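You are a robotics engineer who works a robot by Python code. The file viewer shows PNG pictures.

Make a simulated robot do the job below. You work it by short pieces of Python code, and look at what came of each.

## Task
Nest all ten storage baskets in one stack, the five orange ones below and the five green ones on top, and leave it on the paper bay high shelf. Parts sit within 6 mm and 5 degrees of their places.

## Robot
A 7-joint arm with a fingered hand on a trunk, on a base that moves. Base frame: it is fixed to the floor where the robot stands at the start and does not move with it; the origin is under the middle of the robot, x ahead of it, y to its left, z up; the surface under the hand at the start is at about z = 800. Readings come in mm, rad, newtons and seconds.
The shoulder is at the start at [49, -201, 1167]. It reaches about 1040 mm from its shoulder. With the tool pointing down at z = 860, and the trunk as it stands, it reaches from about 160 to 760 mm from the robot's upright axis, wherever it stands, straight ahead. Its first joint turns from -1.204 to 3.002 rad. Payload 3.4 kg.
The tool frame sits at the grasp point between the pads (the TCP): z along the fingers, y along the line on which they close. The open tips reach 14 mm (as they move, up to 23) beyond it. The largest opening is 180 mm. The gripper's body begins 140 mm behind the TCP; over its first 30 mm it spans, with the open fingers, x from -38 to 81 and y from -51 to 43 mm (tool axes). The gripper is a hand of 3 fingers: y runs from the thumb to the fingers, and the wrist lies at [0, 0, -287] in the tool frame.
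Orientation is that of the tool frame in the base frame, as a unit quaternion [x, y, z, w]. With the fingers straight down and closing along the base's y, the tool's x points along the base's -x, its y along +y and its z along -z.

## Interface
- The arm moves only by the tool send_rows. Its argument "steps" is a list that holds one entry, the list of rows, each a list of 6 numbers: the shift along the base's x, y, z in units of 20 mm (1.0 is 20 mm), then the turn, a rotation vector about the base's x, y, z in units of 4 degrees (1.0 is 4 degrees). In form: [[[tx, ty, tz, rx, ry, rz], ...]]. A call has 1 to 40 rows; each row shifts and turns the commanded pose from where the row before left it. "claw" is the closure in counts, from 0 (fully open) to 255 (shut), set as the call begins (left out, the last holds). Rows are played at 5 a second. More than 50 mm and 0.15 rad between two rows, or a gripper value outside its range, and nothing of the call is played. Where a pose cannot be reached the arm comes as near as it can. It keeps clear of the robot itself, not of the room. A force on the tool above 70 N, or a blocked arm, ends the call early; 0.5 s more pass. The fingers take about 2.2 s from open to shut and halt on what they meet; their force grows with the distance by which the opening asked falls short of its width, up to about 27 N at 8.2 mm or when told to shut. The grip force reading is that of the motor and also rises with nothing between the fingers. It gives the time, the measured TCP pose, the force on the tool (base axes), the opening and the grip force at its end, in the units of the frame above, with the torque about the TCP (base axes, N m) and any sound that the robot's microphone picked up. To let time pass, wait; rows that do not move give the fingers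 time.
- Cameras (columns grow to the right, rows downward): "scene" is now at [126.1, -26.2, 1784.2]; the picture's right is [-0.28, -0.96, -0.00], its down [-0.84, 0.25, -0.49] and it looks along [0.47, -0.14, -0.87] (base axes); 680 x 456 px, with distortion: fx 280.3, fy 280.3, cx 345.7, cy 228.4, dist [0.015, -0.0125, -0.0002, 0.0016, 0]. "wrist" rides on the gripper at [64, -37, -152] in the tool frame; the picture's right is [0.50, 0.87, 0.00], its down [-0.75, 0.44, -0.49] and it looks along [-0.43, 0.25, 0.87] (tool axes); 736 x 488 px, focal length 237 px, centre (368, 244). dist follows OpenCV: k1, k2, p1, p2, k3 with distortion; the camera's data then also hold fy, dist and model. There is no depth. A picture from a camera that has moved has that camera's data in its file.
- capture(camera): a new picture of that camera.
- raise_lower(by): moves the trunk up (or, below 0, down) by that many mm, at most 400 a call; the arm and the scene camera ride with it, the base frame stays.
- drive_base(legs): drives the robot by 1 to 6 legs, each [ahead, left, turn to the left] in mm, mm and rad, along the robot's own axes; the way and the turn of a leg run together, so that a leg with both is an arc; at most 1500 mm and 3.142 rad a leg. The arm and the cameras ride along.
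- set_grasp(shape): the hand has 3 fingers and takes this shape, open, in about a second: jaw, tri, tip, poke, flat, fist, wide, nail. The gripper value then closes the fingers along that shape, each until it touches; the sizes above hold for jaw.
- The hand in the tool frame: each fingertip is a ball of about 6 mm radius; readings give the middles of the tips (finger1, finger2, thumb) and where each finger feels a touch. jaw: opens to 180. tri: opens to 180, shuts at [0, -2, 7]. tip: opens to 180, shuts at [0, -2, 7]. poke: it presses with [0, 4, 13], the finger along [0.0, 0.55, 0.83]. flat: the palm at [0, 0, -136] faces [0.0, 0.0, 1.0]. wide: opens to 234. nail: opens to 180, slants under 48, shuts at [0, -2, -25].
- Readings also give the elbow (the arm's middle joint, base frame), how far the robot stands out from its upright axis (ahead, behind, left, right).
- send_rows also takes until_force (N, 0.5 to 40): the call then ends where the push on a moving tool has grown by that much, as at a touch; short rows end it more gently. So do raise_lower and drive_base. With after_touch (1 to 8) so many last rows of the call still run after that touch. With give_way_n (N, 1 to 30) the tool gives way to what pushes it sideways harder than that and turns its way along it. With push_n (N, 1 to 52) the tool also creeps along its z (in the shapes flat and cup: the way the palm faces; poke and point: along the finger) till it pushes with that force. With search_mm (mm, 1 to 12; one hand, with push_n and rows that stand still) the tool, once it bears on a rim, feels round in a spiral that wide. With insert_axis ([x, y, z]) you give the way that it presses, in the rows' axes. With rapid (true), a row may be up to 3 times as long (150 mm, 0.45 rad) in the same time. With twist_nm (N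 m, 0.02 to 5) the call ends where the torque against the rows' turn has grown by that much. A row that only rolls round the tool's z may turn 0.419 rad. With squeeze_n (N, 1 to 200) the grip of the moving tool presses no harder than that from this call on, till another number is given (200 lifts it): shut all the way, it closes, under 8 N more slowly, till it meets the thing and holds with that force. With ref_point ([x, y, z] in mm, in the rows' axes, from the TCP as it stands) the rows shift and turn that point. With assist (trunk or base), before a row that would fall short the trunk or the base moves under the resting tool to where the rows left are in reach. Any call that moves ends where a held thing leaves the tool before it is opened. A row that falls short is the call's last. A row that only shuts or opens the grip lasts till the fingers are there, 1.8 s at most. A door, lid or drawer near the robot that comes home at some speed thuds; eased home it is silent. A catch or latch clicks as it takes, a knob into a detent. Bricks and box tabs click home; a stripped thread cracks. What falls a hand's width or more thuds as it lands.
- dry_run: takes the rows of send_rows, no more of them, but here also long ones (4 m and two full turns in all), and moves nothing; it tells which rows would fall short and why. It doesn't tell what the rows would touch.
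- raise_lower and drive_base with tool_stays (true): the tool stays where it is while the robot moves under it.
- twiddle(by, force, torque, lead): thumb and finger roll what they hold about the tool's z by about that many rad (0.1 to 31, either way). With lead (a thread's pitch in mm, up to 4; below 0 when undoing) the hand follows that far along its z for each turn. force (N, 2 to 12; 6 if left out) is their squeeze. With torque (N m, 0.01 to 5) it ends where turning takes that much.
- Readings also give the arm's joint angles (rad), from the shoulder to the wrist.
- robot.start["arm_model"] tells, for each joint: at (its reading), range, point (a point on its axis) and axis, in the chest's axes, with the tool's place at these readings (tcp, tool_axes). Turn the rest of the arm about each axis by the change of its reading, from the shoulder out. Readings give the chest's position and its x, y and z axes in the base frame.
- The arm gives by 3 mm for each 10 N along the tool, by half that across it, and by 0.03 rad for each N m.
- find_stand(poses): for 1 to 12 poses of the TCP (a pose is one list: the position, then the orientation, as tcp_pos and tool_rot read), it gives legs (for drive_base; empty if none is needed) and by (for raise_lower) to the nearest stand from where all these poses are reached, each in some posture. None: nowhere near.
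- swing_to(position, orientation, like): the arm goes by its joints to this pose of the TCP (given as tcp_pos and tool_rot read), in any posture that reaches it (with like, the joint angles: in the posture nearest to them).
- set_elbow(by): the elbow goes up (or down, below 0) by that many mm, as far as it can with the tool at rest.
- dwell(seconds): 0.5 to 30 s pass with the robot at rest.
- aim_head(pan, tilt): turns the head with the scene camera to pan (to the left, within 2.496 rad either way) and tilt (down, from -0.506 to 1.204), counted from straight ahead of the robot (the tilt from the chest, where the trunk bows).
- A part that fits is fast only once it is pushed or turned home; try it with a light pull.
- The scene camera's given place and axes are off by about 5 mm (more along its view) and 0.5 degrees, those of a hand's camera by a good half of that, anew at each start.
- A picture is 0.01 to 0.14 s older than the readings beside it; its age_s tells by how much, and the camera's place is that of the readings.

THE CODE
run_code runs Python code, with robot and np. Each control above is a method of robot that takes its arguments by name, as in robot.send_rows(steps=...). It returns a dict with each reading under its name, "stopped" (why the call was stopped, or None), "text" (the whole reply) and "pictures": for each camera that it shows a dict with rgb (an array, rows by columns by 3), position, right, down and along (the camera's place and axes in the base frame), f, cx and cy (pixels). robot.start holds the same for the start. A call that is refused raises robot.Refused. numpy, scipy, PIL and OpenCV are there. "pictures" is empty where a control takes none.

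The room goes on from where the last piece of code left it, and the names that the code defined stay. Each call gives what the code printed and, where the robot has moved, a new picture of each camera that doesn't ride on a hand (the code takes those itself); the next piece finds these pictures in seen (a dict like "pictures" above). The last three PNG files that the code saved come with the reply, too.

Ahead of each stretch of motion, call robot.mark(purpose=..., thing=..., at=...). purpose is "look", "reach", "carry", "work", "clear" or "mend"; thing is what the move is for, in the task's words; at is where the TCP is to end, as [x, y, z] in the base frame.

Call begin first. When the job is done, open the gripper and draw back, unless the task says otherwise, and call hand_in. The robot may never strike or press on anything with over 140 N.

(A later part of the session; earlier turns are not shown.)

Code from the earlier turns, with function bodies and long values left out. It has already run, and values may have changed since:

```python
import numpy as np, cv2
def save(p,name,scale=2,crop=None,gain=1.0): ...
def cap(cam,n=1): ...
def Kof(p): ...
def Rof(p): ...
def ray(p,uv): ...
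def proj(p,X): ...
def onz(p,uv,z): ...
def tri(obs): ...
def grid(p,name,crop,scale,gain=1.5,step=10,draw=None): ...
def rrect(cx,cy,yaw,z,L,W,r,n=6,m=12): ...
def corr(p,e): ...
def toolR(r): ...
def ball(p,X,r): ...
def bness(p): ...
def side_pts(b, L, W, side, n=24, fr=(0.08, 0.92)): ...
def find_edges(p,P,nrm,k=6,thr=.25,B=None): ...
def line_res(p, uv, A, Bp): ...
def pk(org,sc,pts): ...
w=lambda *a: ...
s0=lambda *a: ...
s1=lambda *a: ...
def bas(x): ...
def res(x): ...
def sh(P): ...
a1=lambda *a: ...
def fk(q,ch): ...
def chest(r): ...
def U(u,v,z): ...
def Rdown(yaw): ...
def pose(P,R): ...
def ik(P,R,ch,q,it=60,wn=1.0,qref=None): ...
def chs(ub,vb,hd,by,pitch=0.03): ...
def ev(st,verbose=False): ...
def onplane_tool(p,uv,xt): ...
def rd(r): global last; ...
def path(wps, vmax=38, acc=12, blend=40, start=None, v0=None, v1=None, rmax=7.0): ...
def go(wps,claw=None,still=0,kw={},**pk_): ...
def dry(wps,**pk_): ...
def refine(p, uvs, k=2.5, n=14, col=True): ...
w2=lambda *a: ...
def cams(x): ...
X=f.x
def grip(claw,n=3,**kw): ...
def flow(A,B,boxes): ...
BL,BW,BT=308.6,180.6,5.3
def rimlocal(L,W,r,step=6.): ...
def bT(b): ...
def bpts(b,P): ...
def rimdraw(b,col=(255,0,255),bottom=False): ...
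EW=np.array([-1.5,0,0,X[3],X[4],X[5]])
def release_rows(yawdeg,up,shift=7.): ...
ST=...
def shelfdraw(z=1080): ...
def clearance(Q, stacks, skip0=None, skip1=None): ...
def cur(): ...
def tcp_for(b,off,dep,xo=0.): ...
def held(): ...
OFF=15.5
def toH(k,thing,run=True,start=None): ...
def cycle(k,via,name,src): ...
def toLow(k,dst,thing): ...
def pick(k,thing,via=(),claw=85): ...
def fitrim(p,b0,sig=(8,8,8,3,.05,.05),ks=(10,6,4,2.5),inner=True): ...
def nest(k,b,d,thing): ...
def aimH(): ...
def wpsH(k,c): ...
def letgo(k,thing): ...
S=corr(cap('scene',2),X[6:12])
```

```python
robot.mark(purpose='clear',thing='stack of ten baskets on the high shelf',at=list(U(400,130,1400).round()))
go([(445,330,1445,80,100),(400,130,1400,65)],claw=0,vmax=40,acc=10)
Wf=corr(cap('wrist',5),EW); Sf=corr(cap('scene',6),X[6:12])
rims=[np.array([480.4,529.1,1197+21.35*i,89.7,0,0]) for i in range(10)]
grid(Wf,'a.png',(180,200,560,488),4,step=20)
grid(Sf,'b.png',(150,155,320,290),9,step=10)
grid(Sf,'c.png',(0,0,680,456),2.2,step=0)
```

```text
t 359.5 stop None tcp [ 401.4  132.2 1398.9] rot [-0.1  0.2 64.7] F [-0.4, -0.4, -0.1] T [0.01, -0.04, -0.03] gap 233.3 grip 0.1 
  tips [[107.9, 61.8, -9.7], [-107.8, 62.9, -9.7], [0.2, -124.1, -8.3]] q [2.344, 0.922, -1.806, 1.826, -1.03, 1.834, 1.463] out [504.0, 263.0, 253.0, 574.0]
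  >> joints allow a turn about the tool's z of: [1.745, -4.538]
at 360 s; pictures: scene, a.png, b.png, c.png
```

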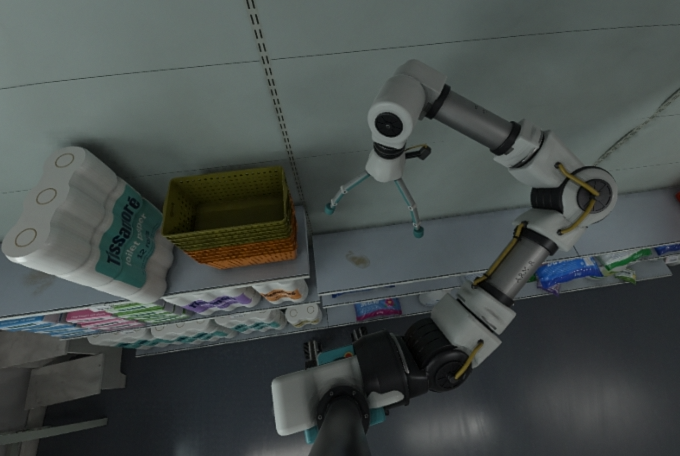

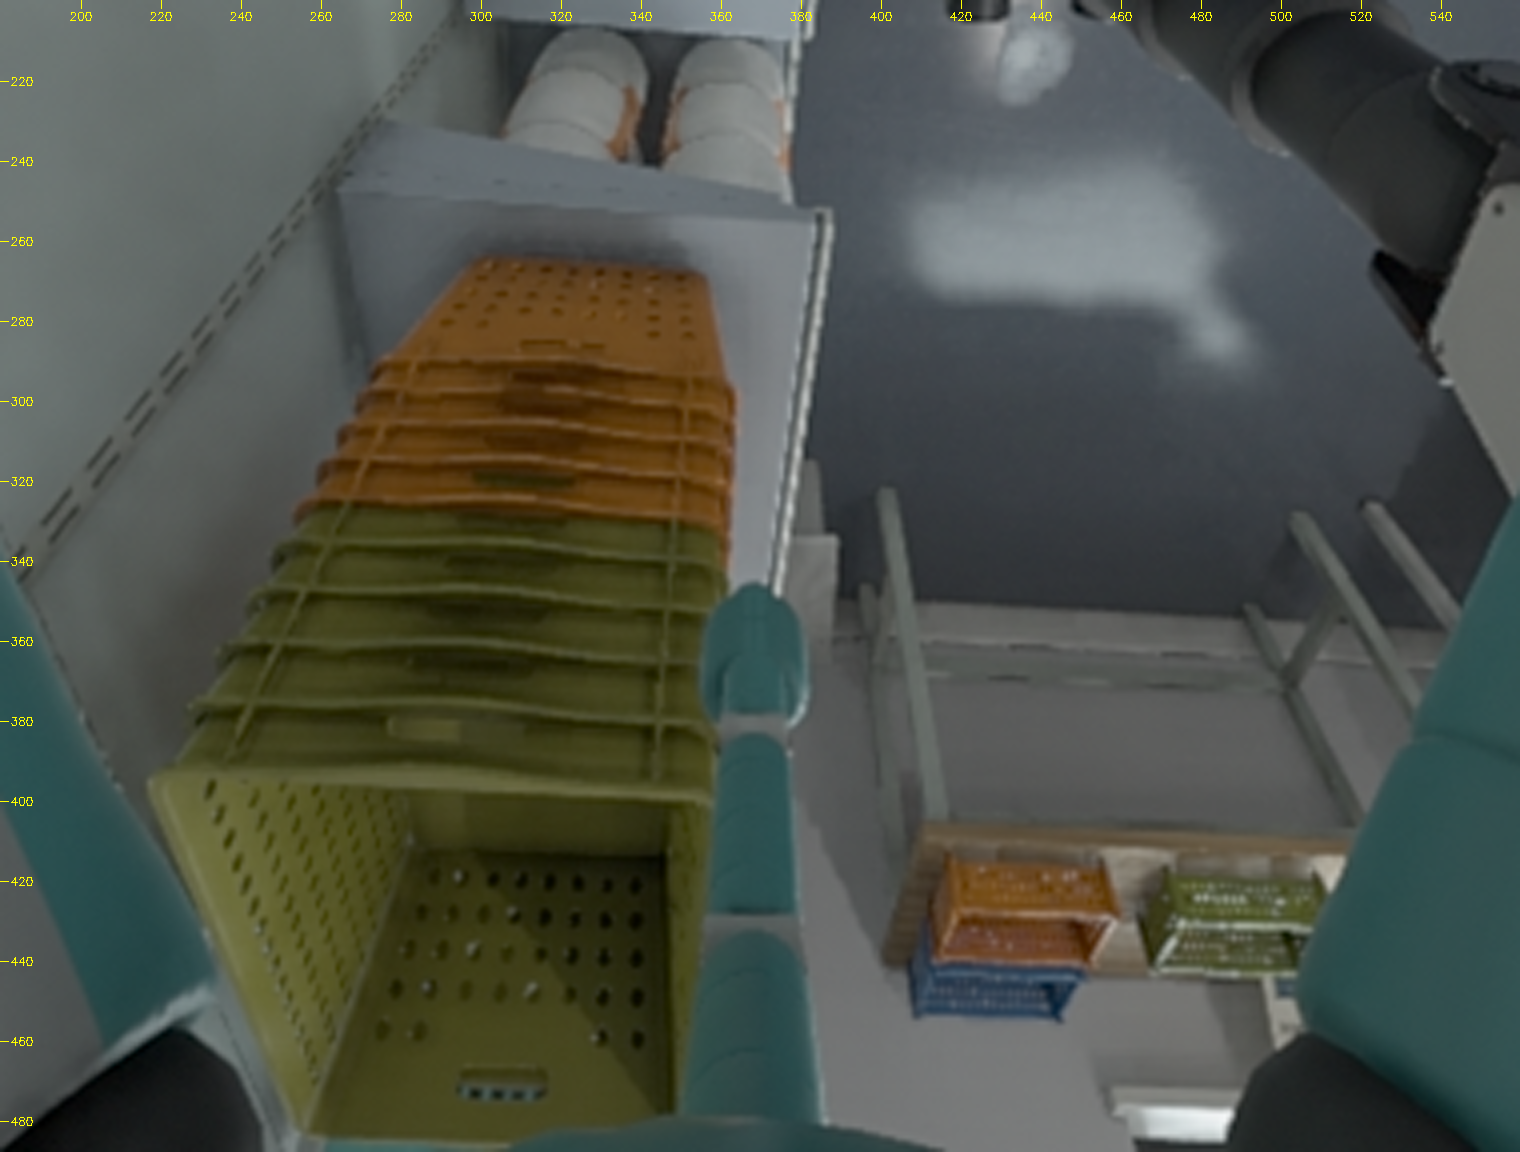

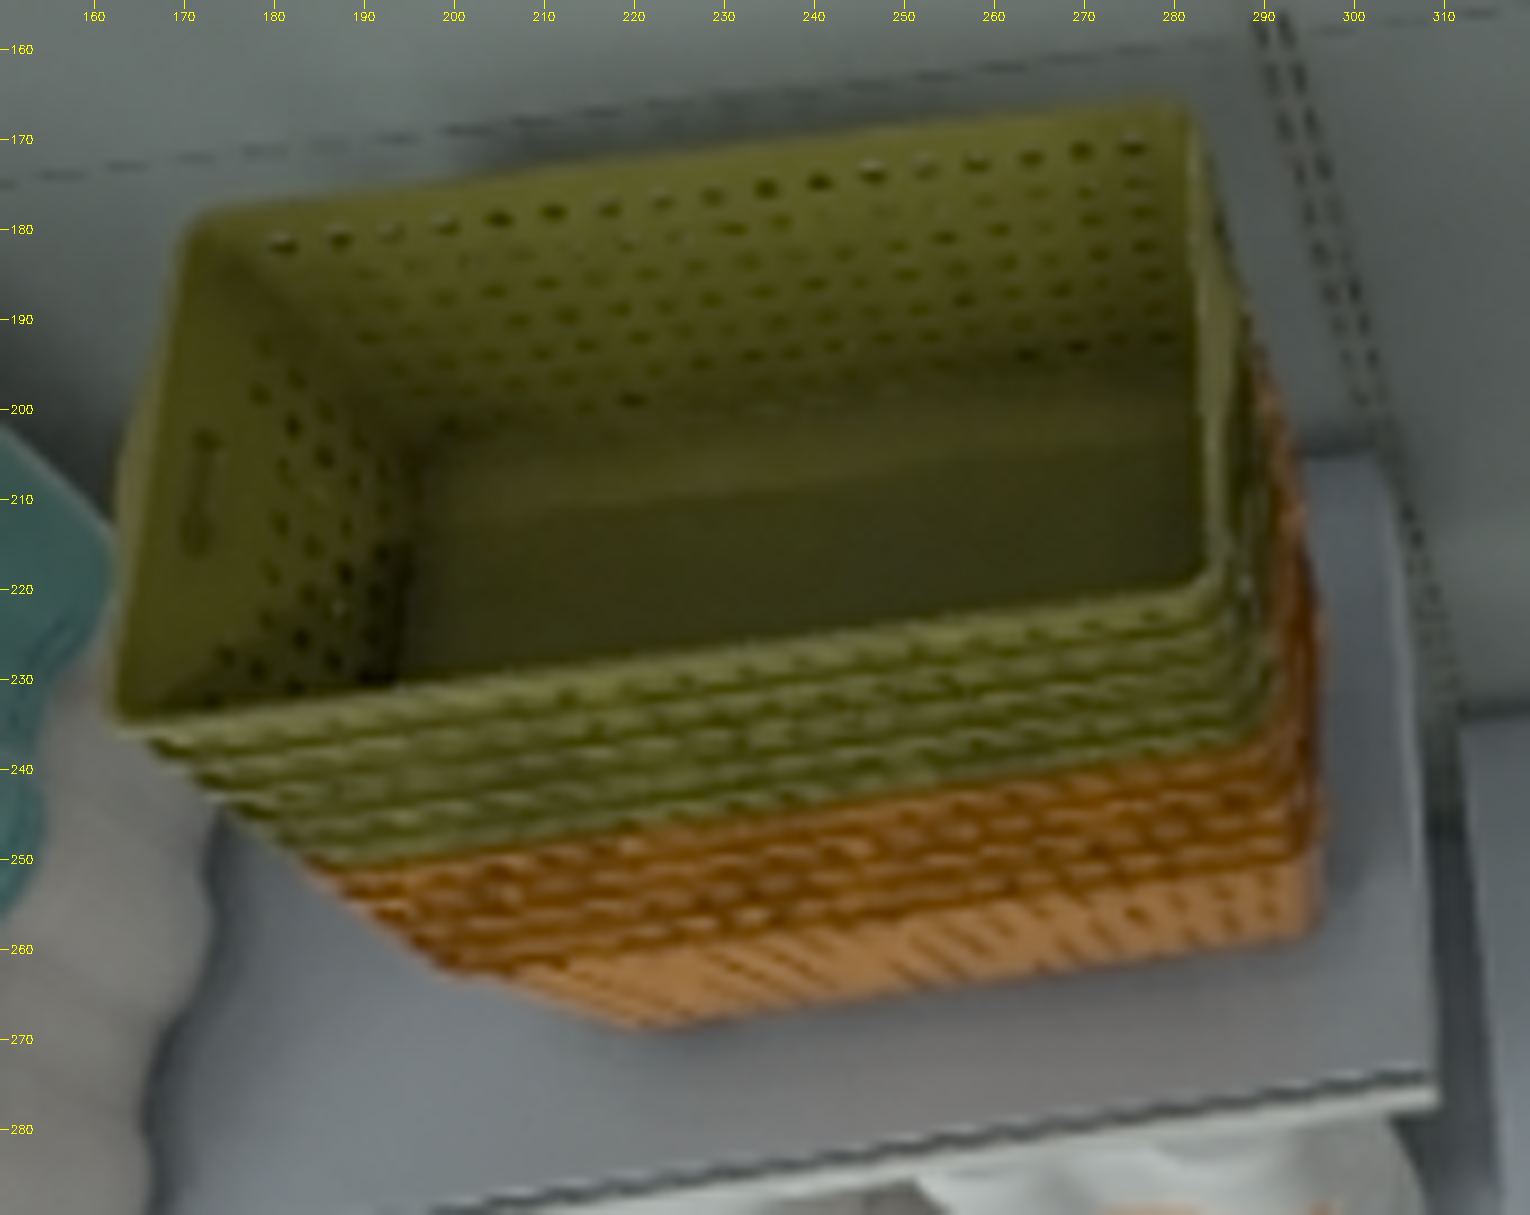

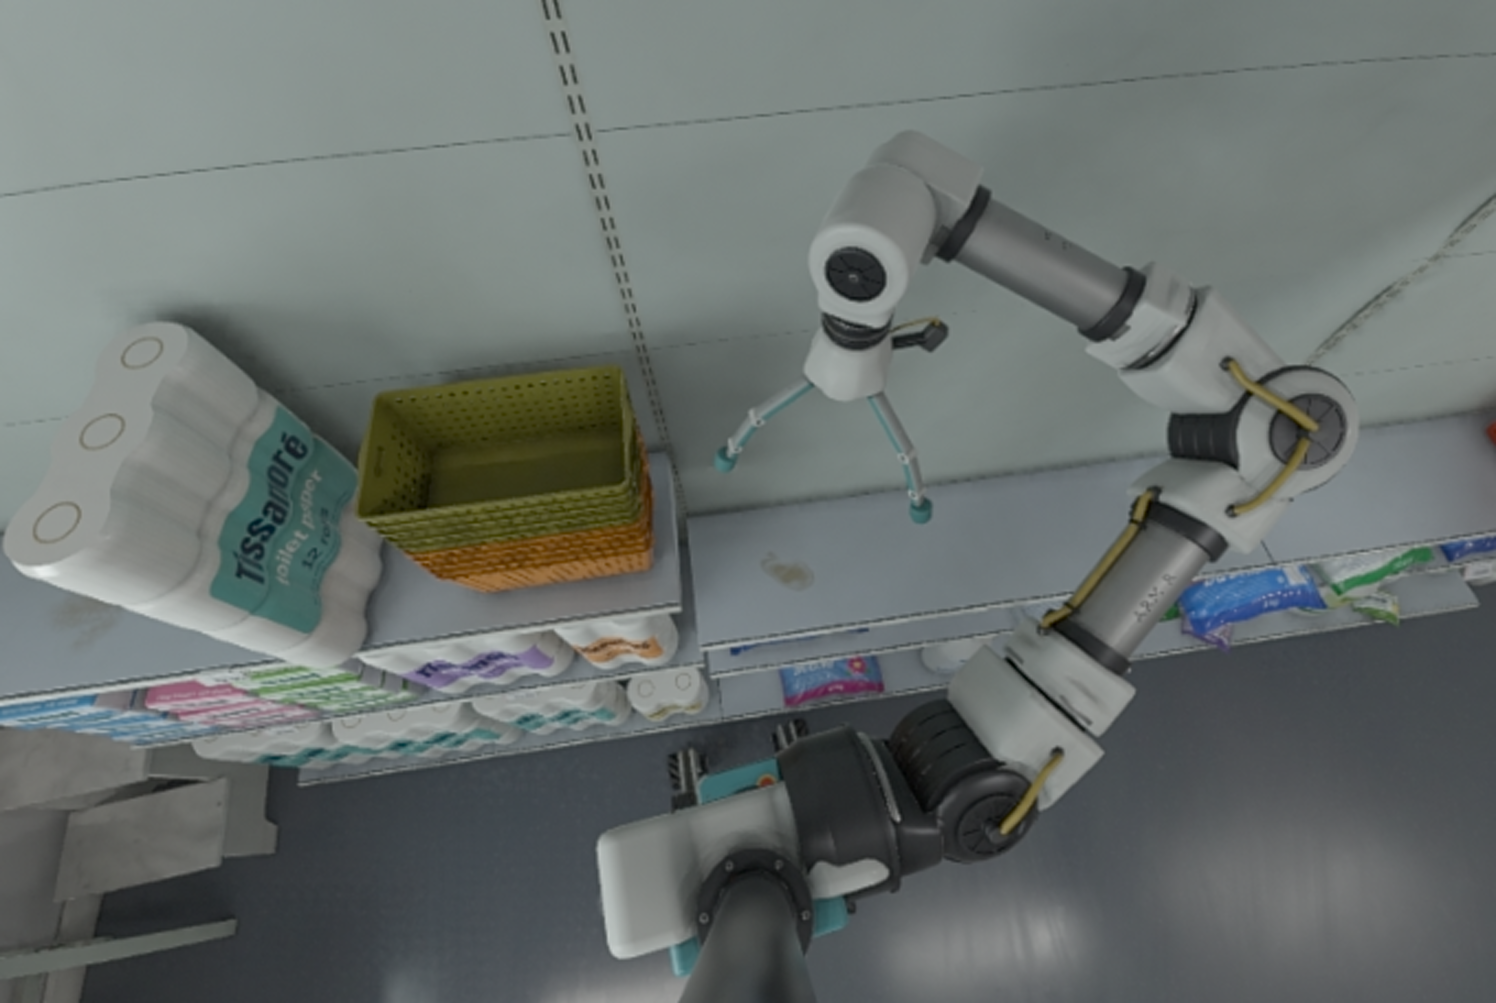

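```python
cor=pk((180,200),4,[(370,372),(355,405),(337,438),(317,472),(295,513),(273,555),(247,600),(217,655),(190,710),(150,785)])
rib=pk((180,200),4,[(690,377),(687,408),(684,440),(681,477),(678,518),(674,560),(670,608),(665,660),(660,722),(655,794)])
for i in range(10):
    z=1197+21.35*i; print(i,sh(onz(Wf,cor[i],z-1)),sh(onz(Wf,rib[i],z-1)))
grid(Wf,'a.png',(200,240,400,430),7,step=20,draw=[(bpts(b,rrect(0,0,0,0,BL,BW,15)[35:73]),(255,0,255)) for b in rims])
```

```text
0 [ 571.7  380.3 1196. ] [ 416.5  371.9 1196. ]
1 [ 571.4  381.7 1217.4] [ 416.7  372.  1217.4]
2 [ 571.6  381.4 1238.7] [ 416.7  371.1 1238.7]
3 [ 571.7  379.9 1260. ] [ 416.6  371.4 1260. ]
4 [ 572.2  380.6 1281.4] [ 416.4  371.9 1281.4]
5 [ 571.6  379.4 1302.8] [ 416.5  370.7 1302.8]
6 [ 571.3  377.3 1324.1] [ 416.4  370.3 1324.1]
7 [ 571.9  377.8 1345.4] [ 416.6  369.  1345.4]
8 [ 569.5  374.6 1366.8] [ 416.4  369.8 1366.8]
9 [ 571.6  378.4 1388.2] [ 416.1  371.8 1388.2]
at 360 s; pictures: a.png
```

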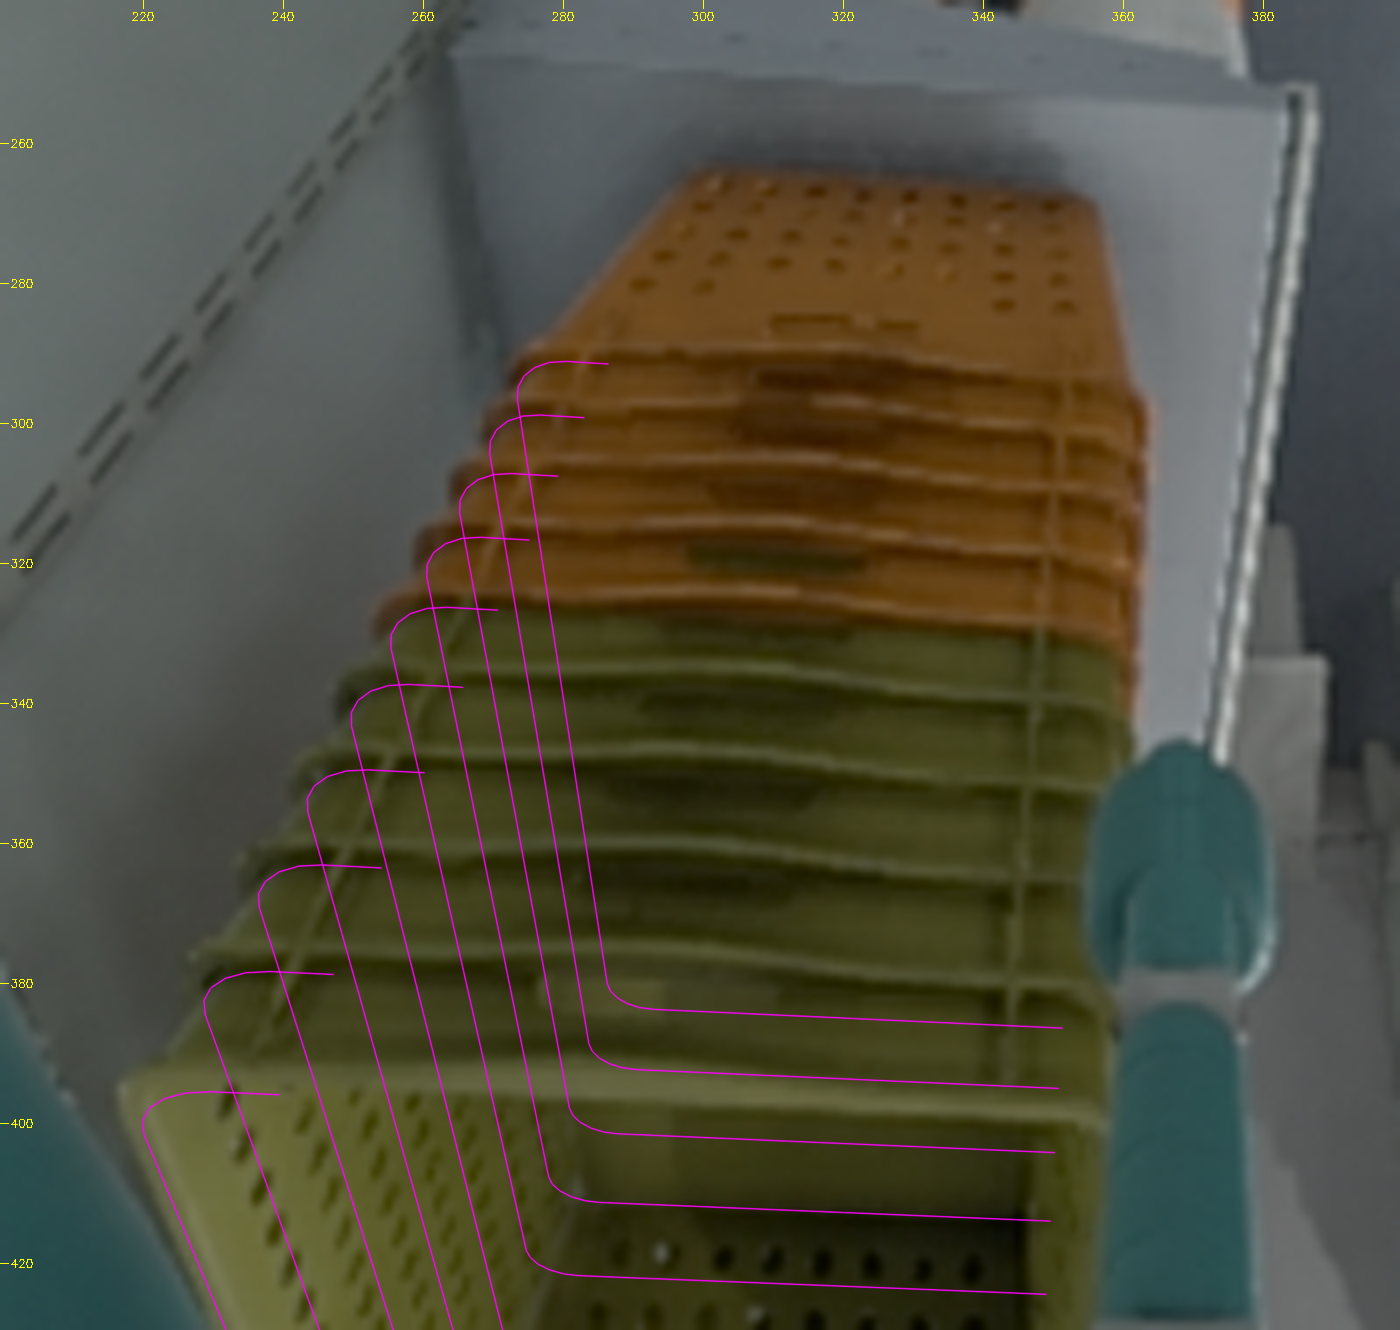

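Request:
hand_in()

```text
Handed in.
```

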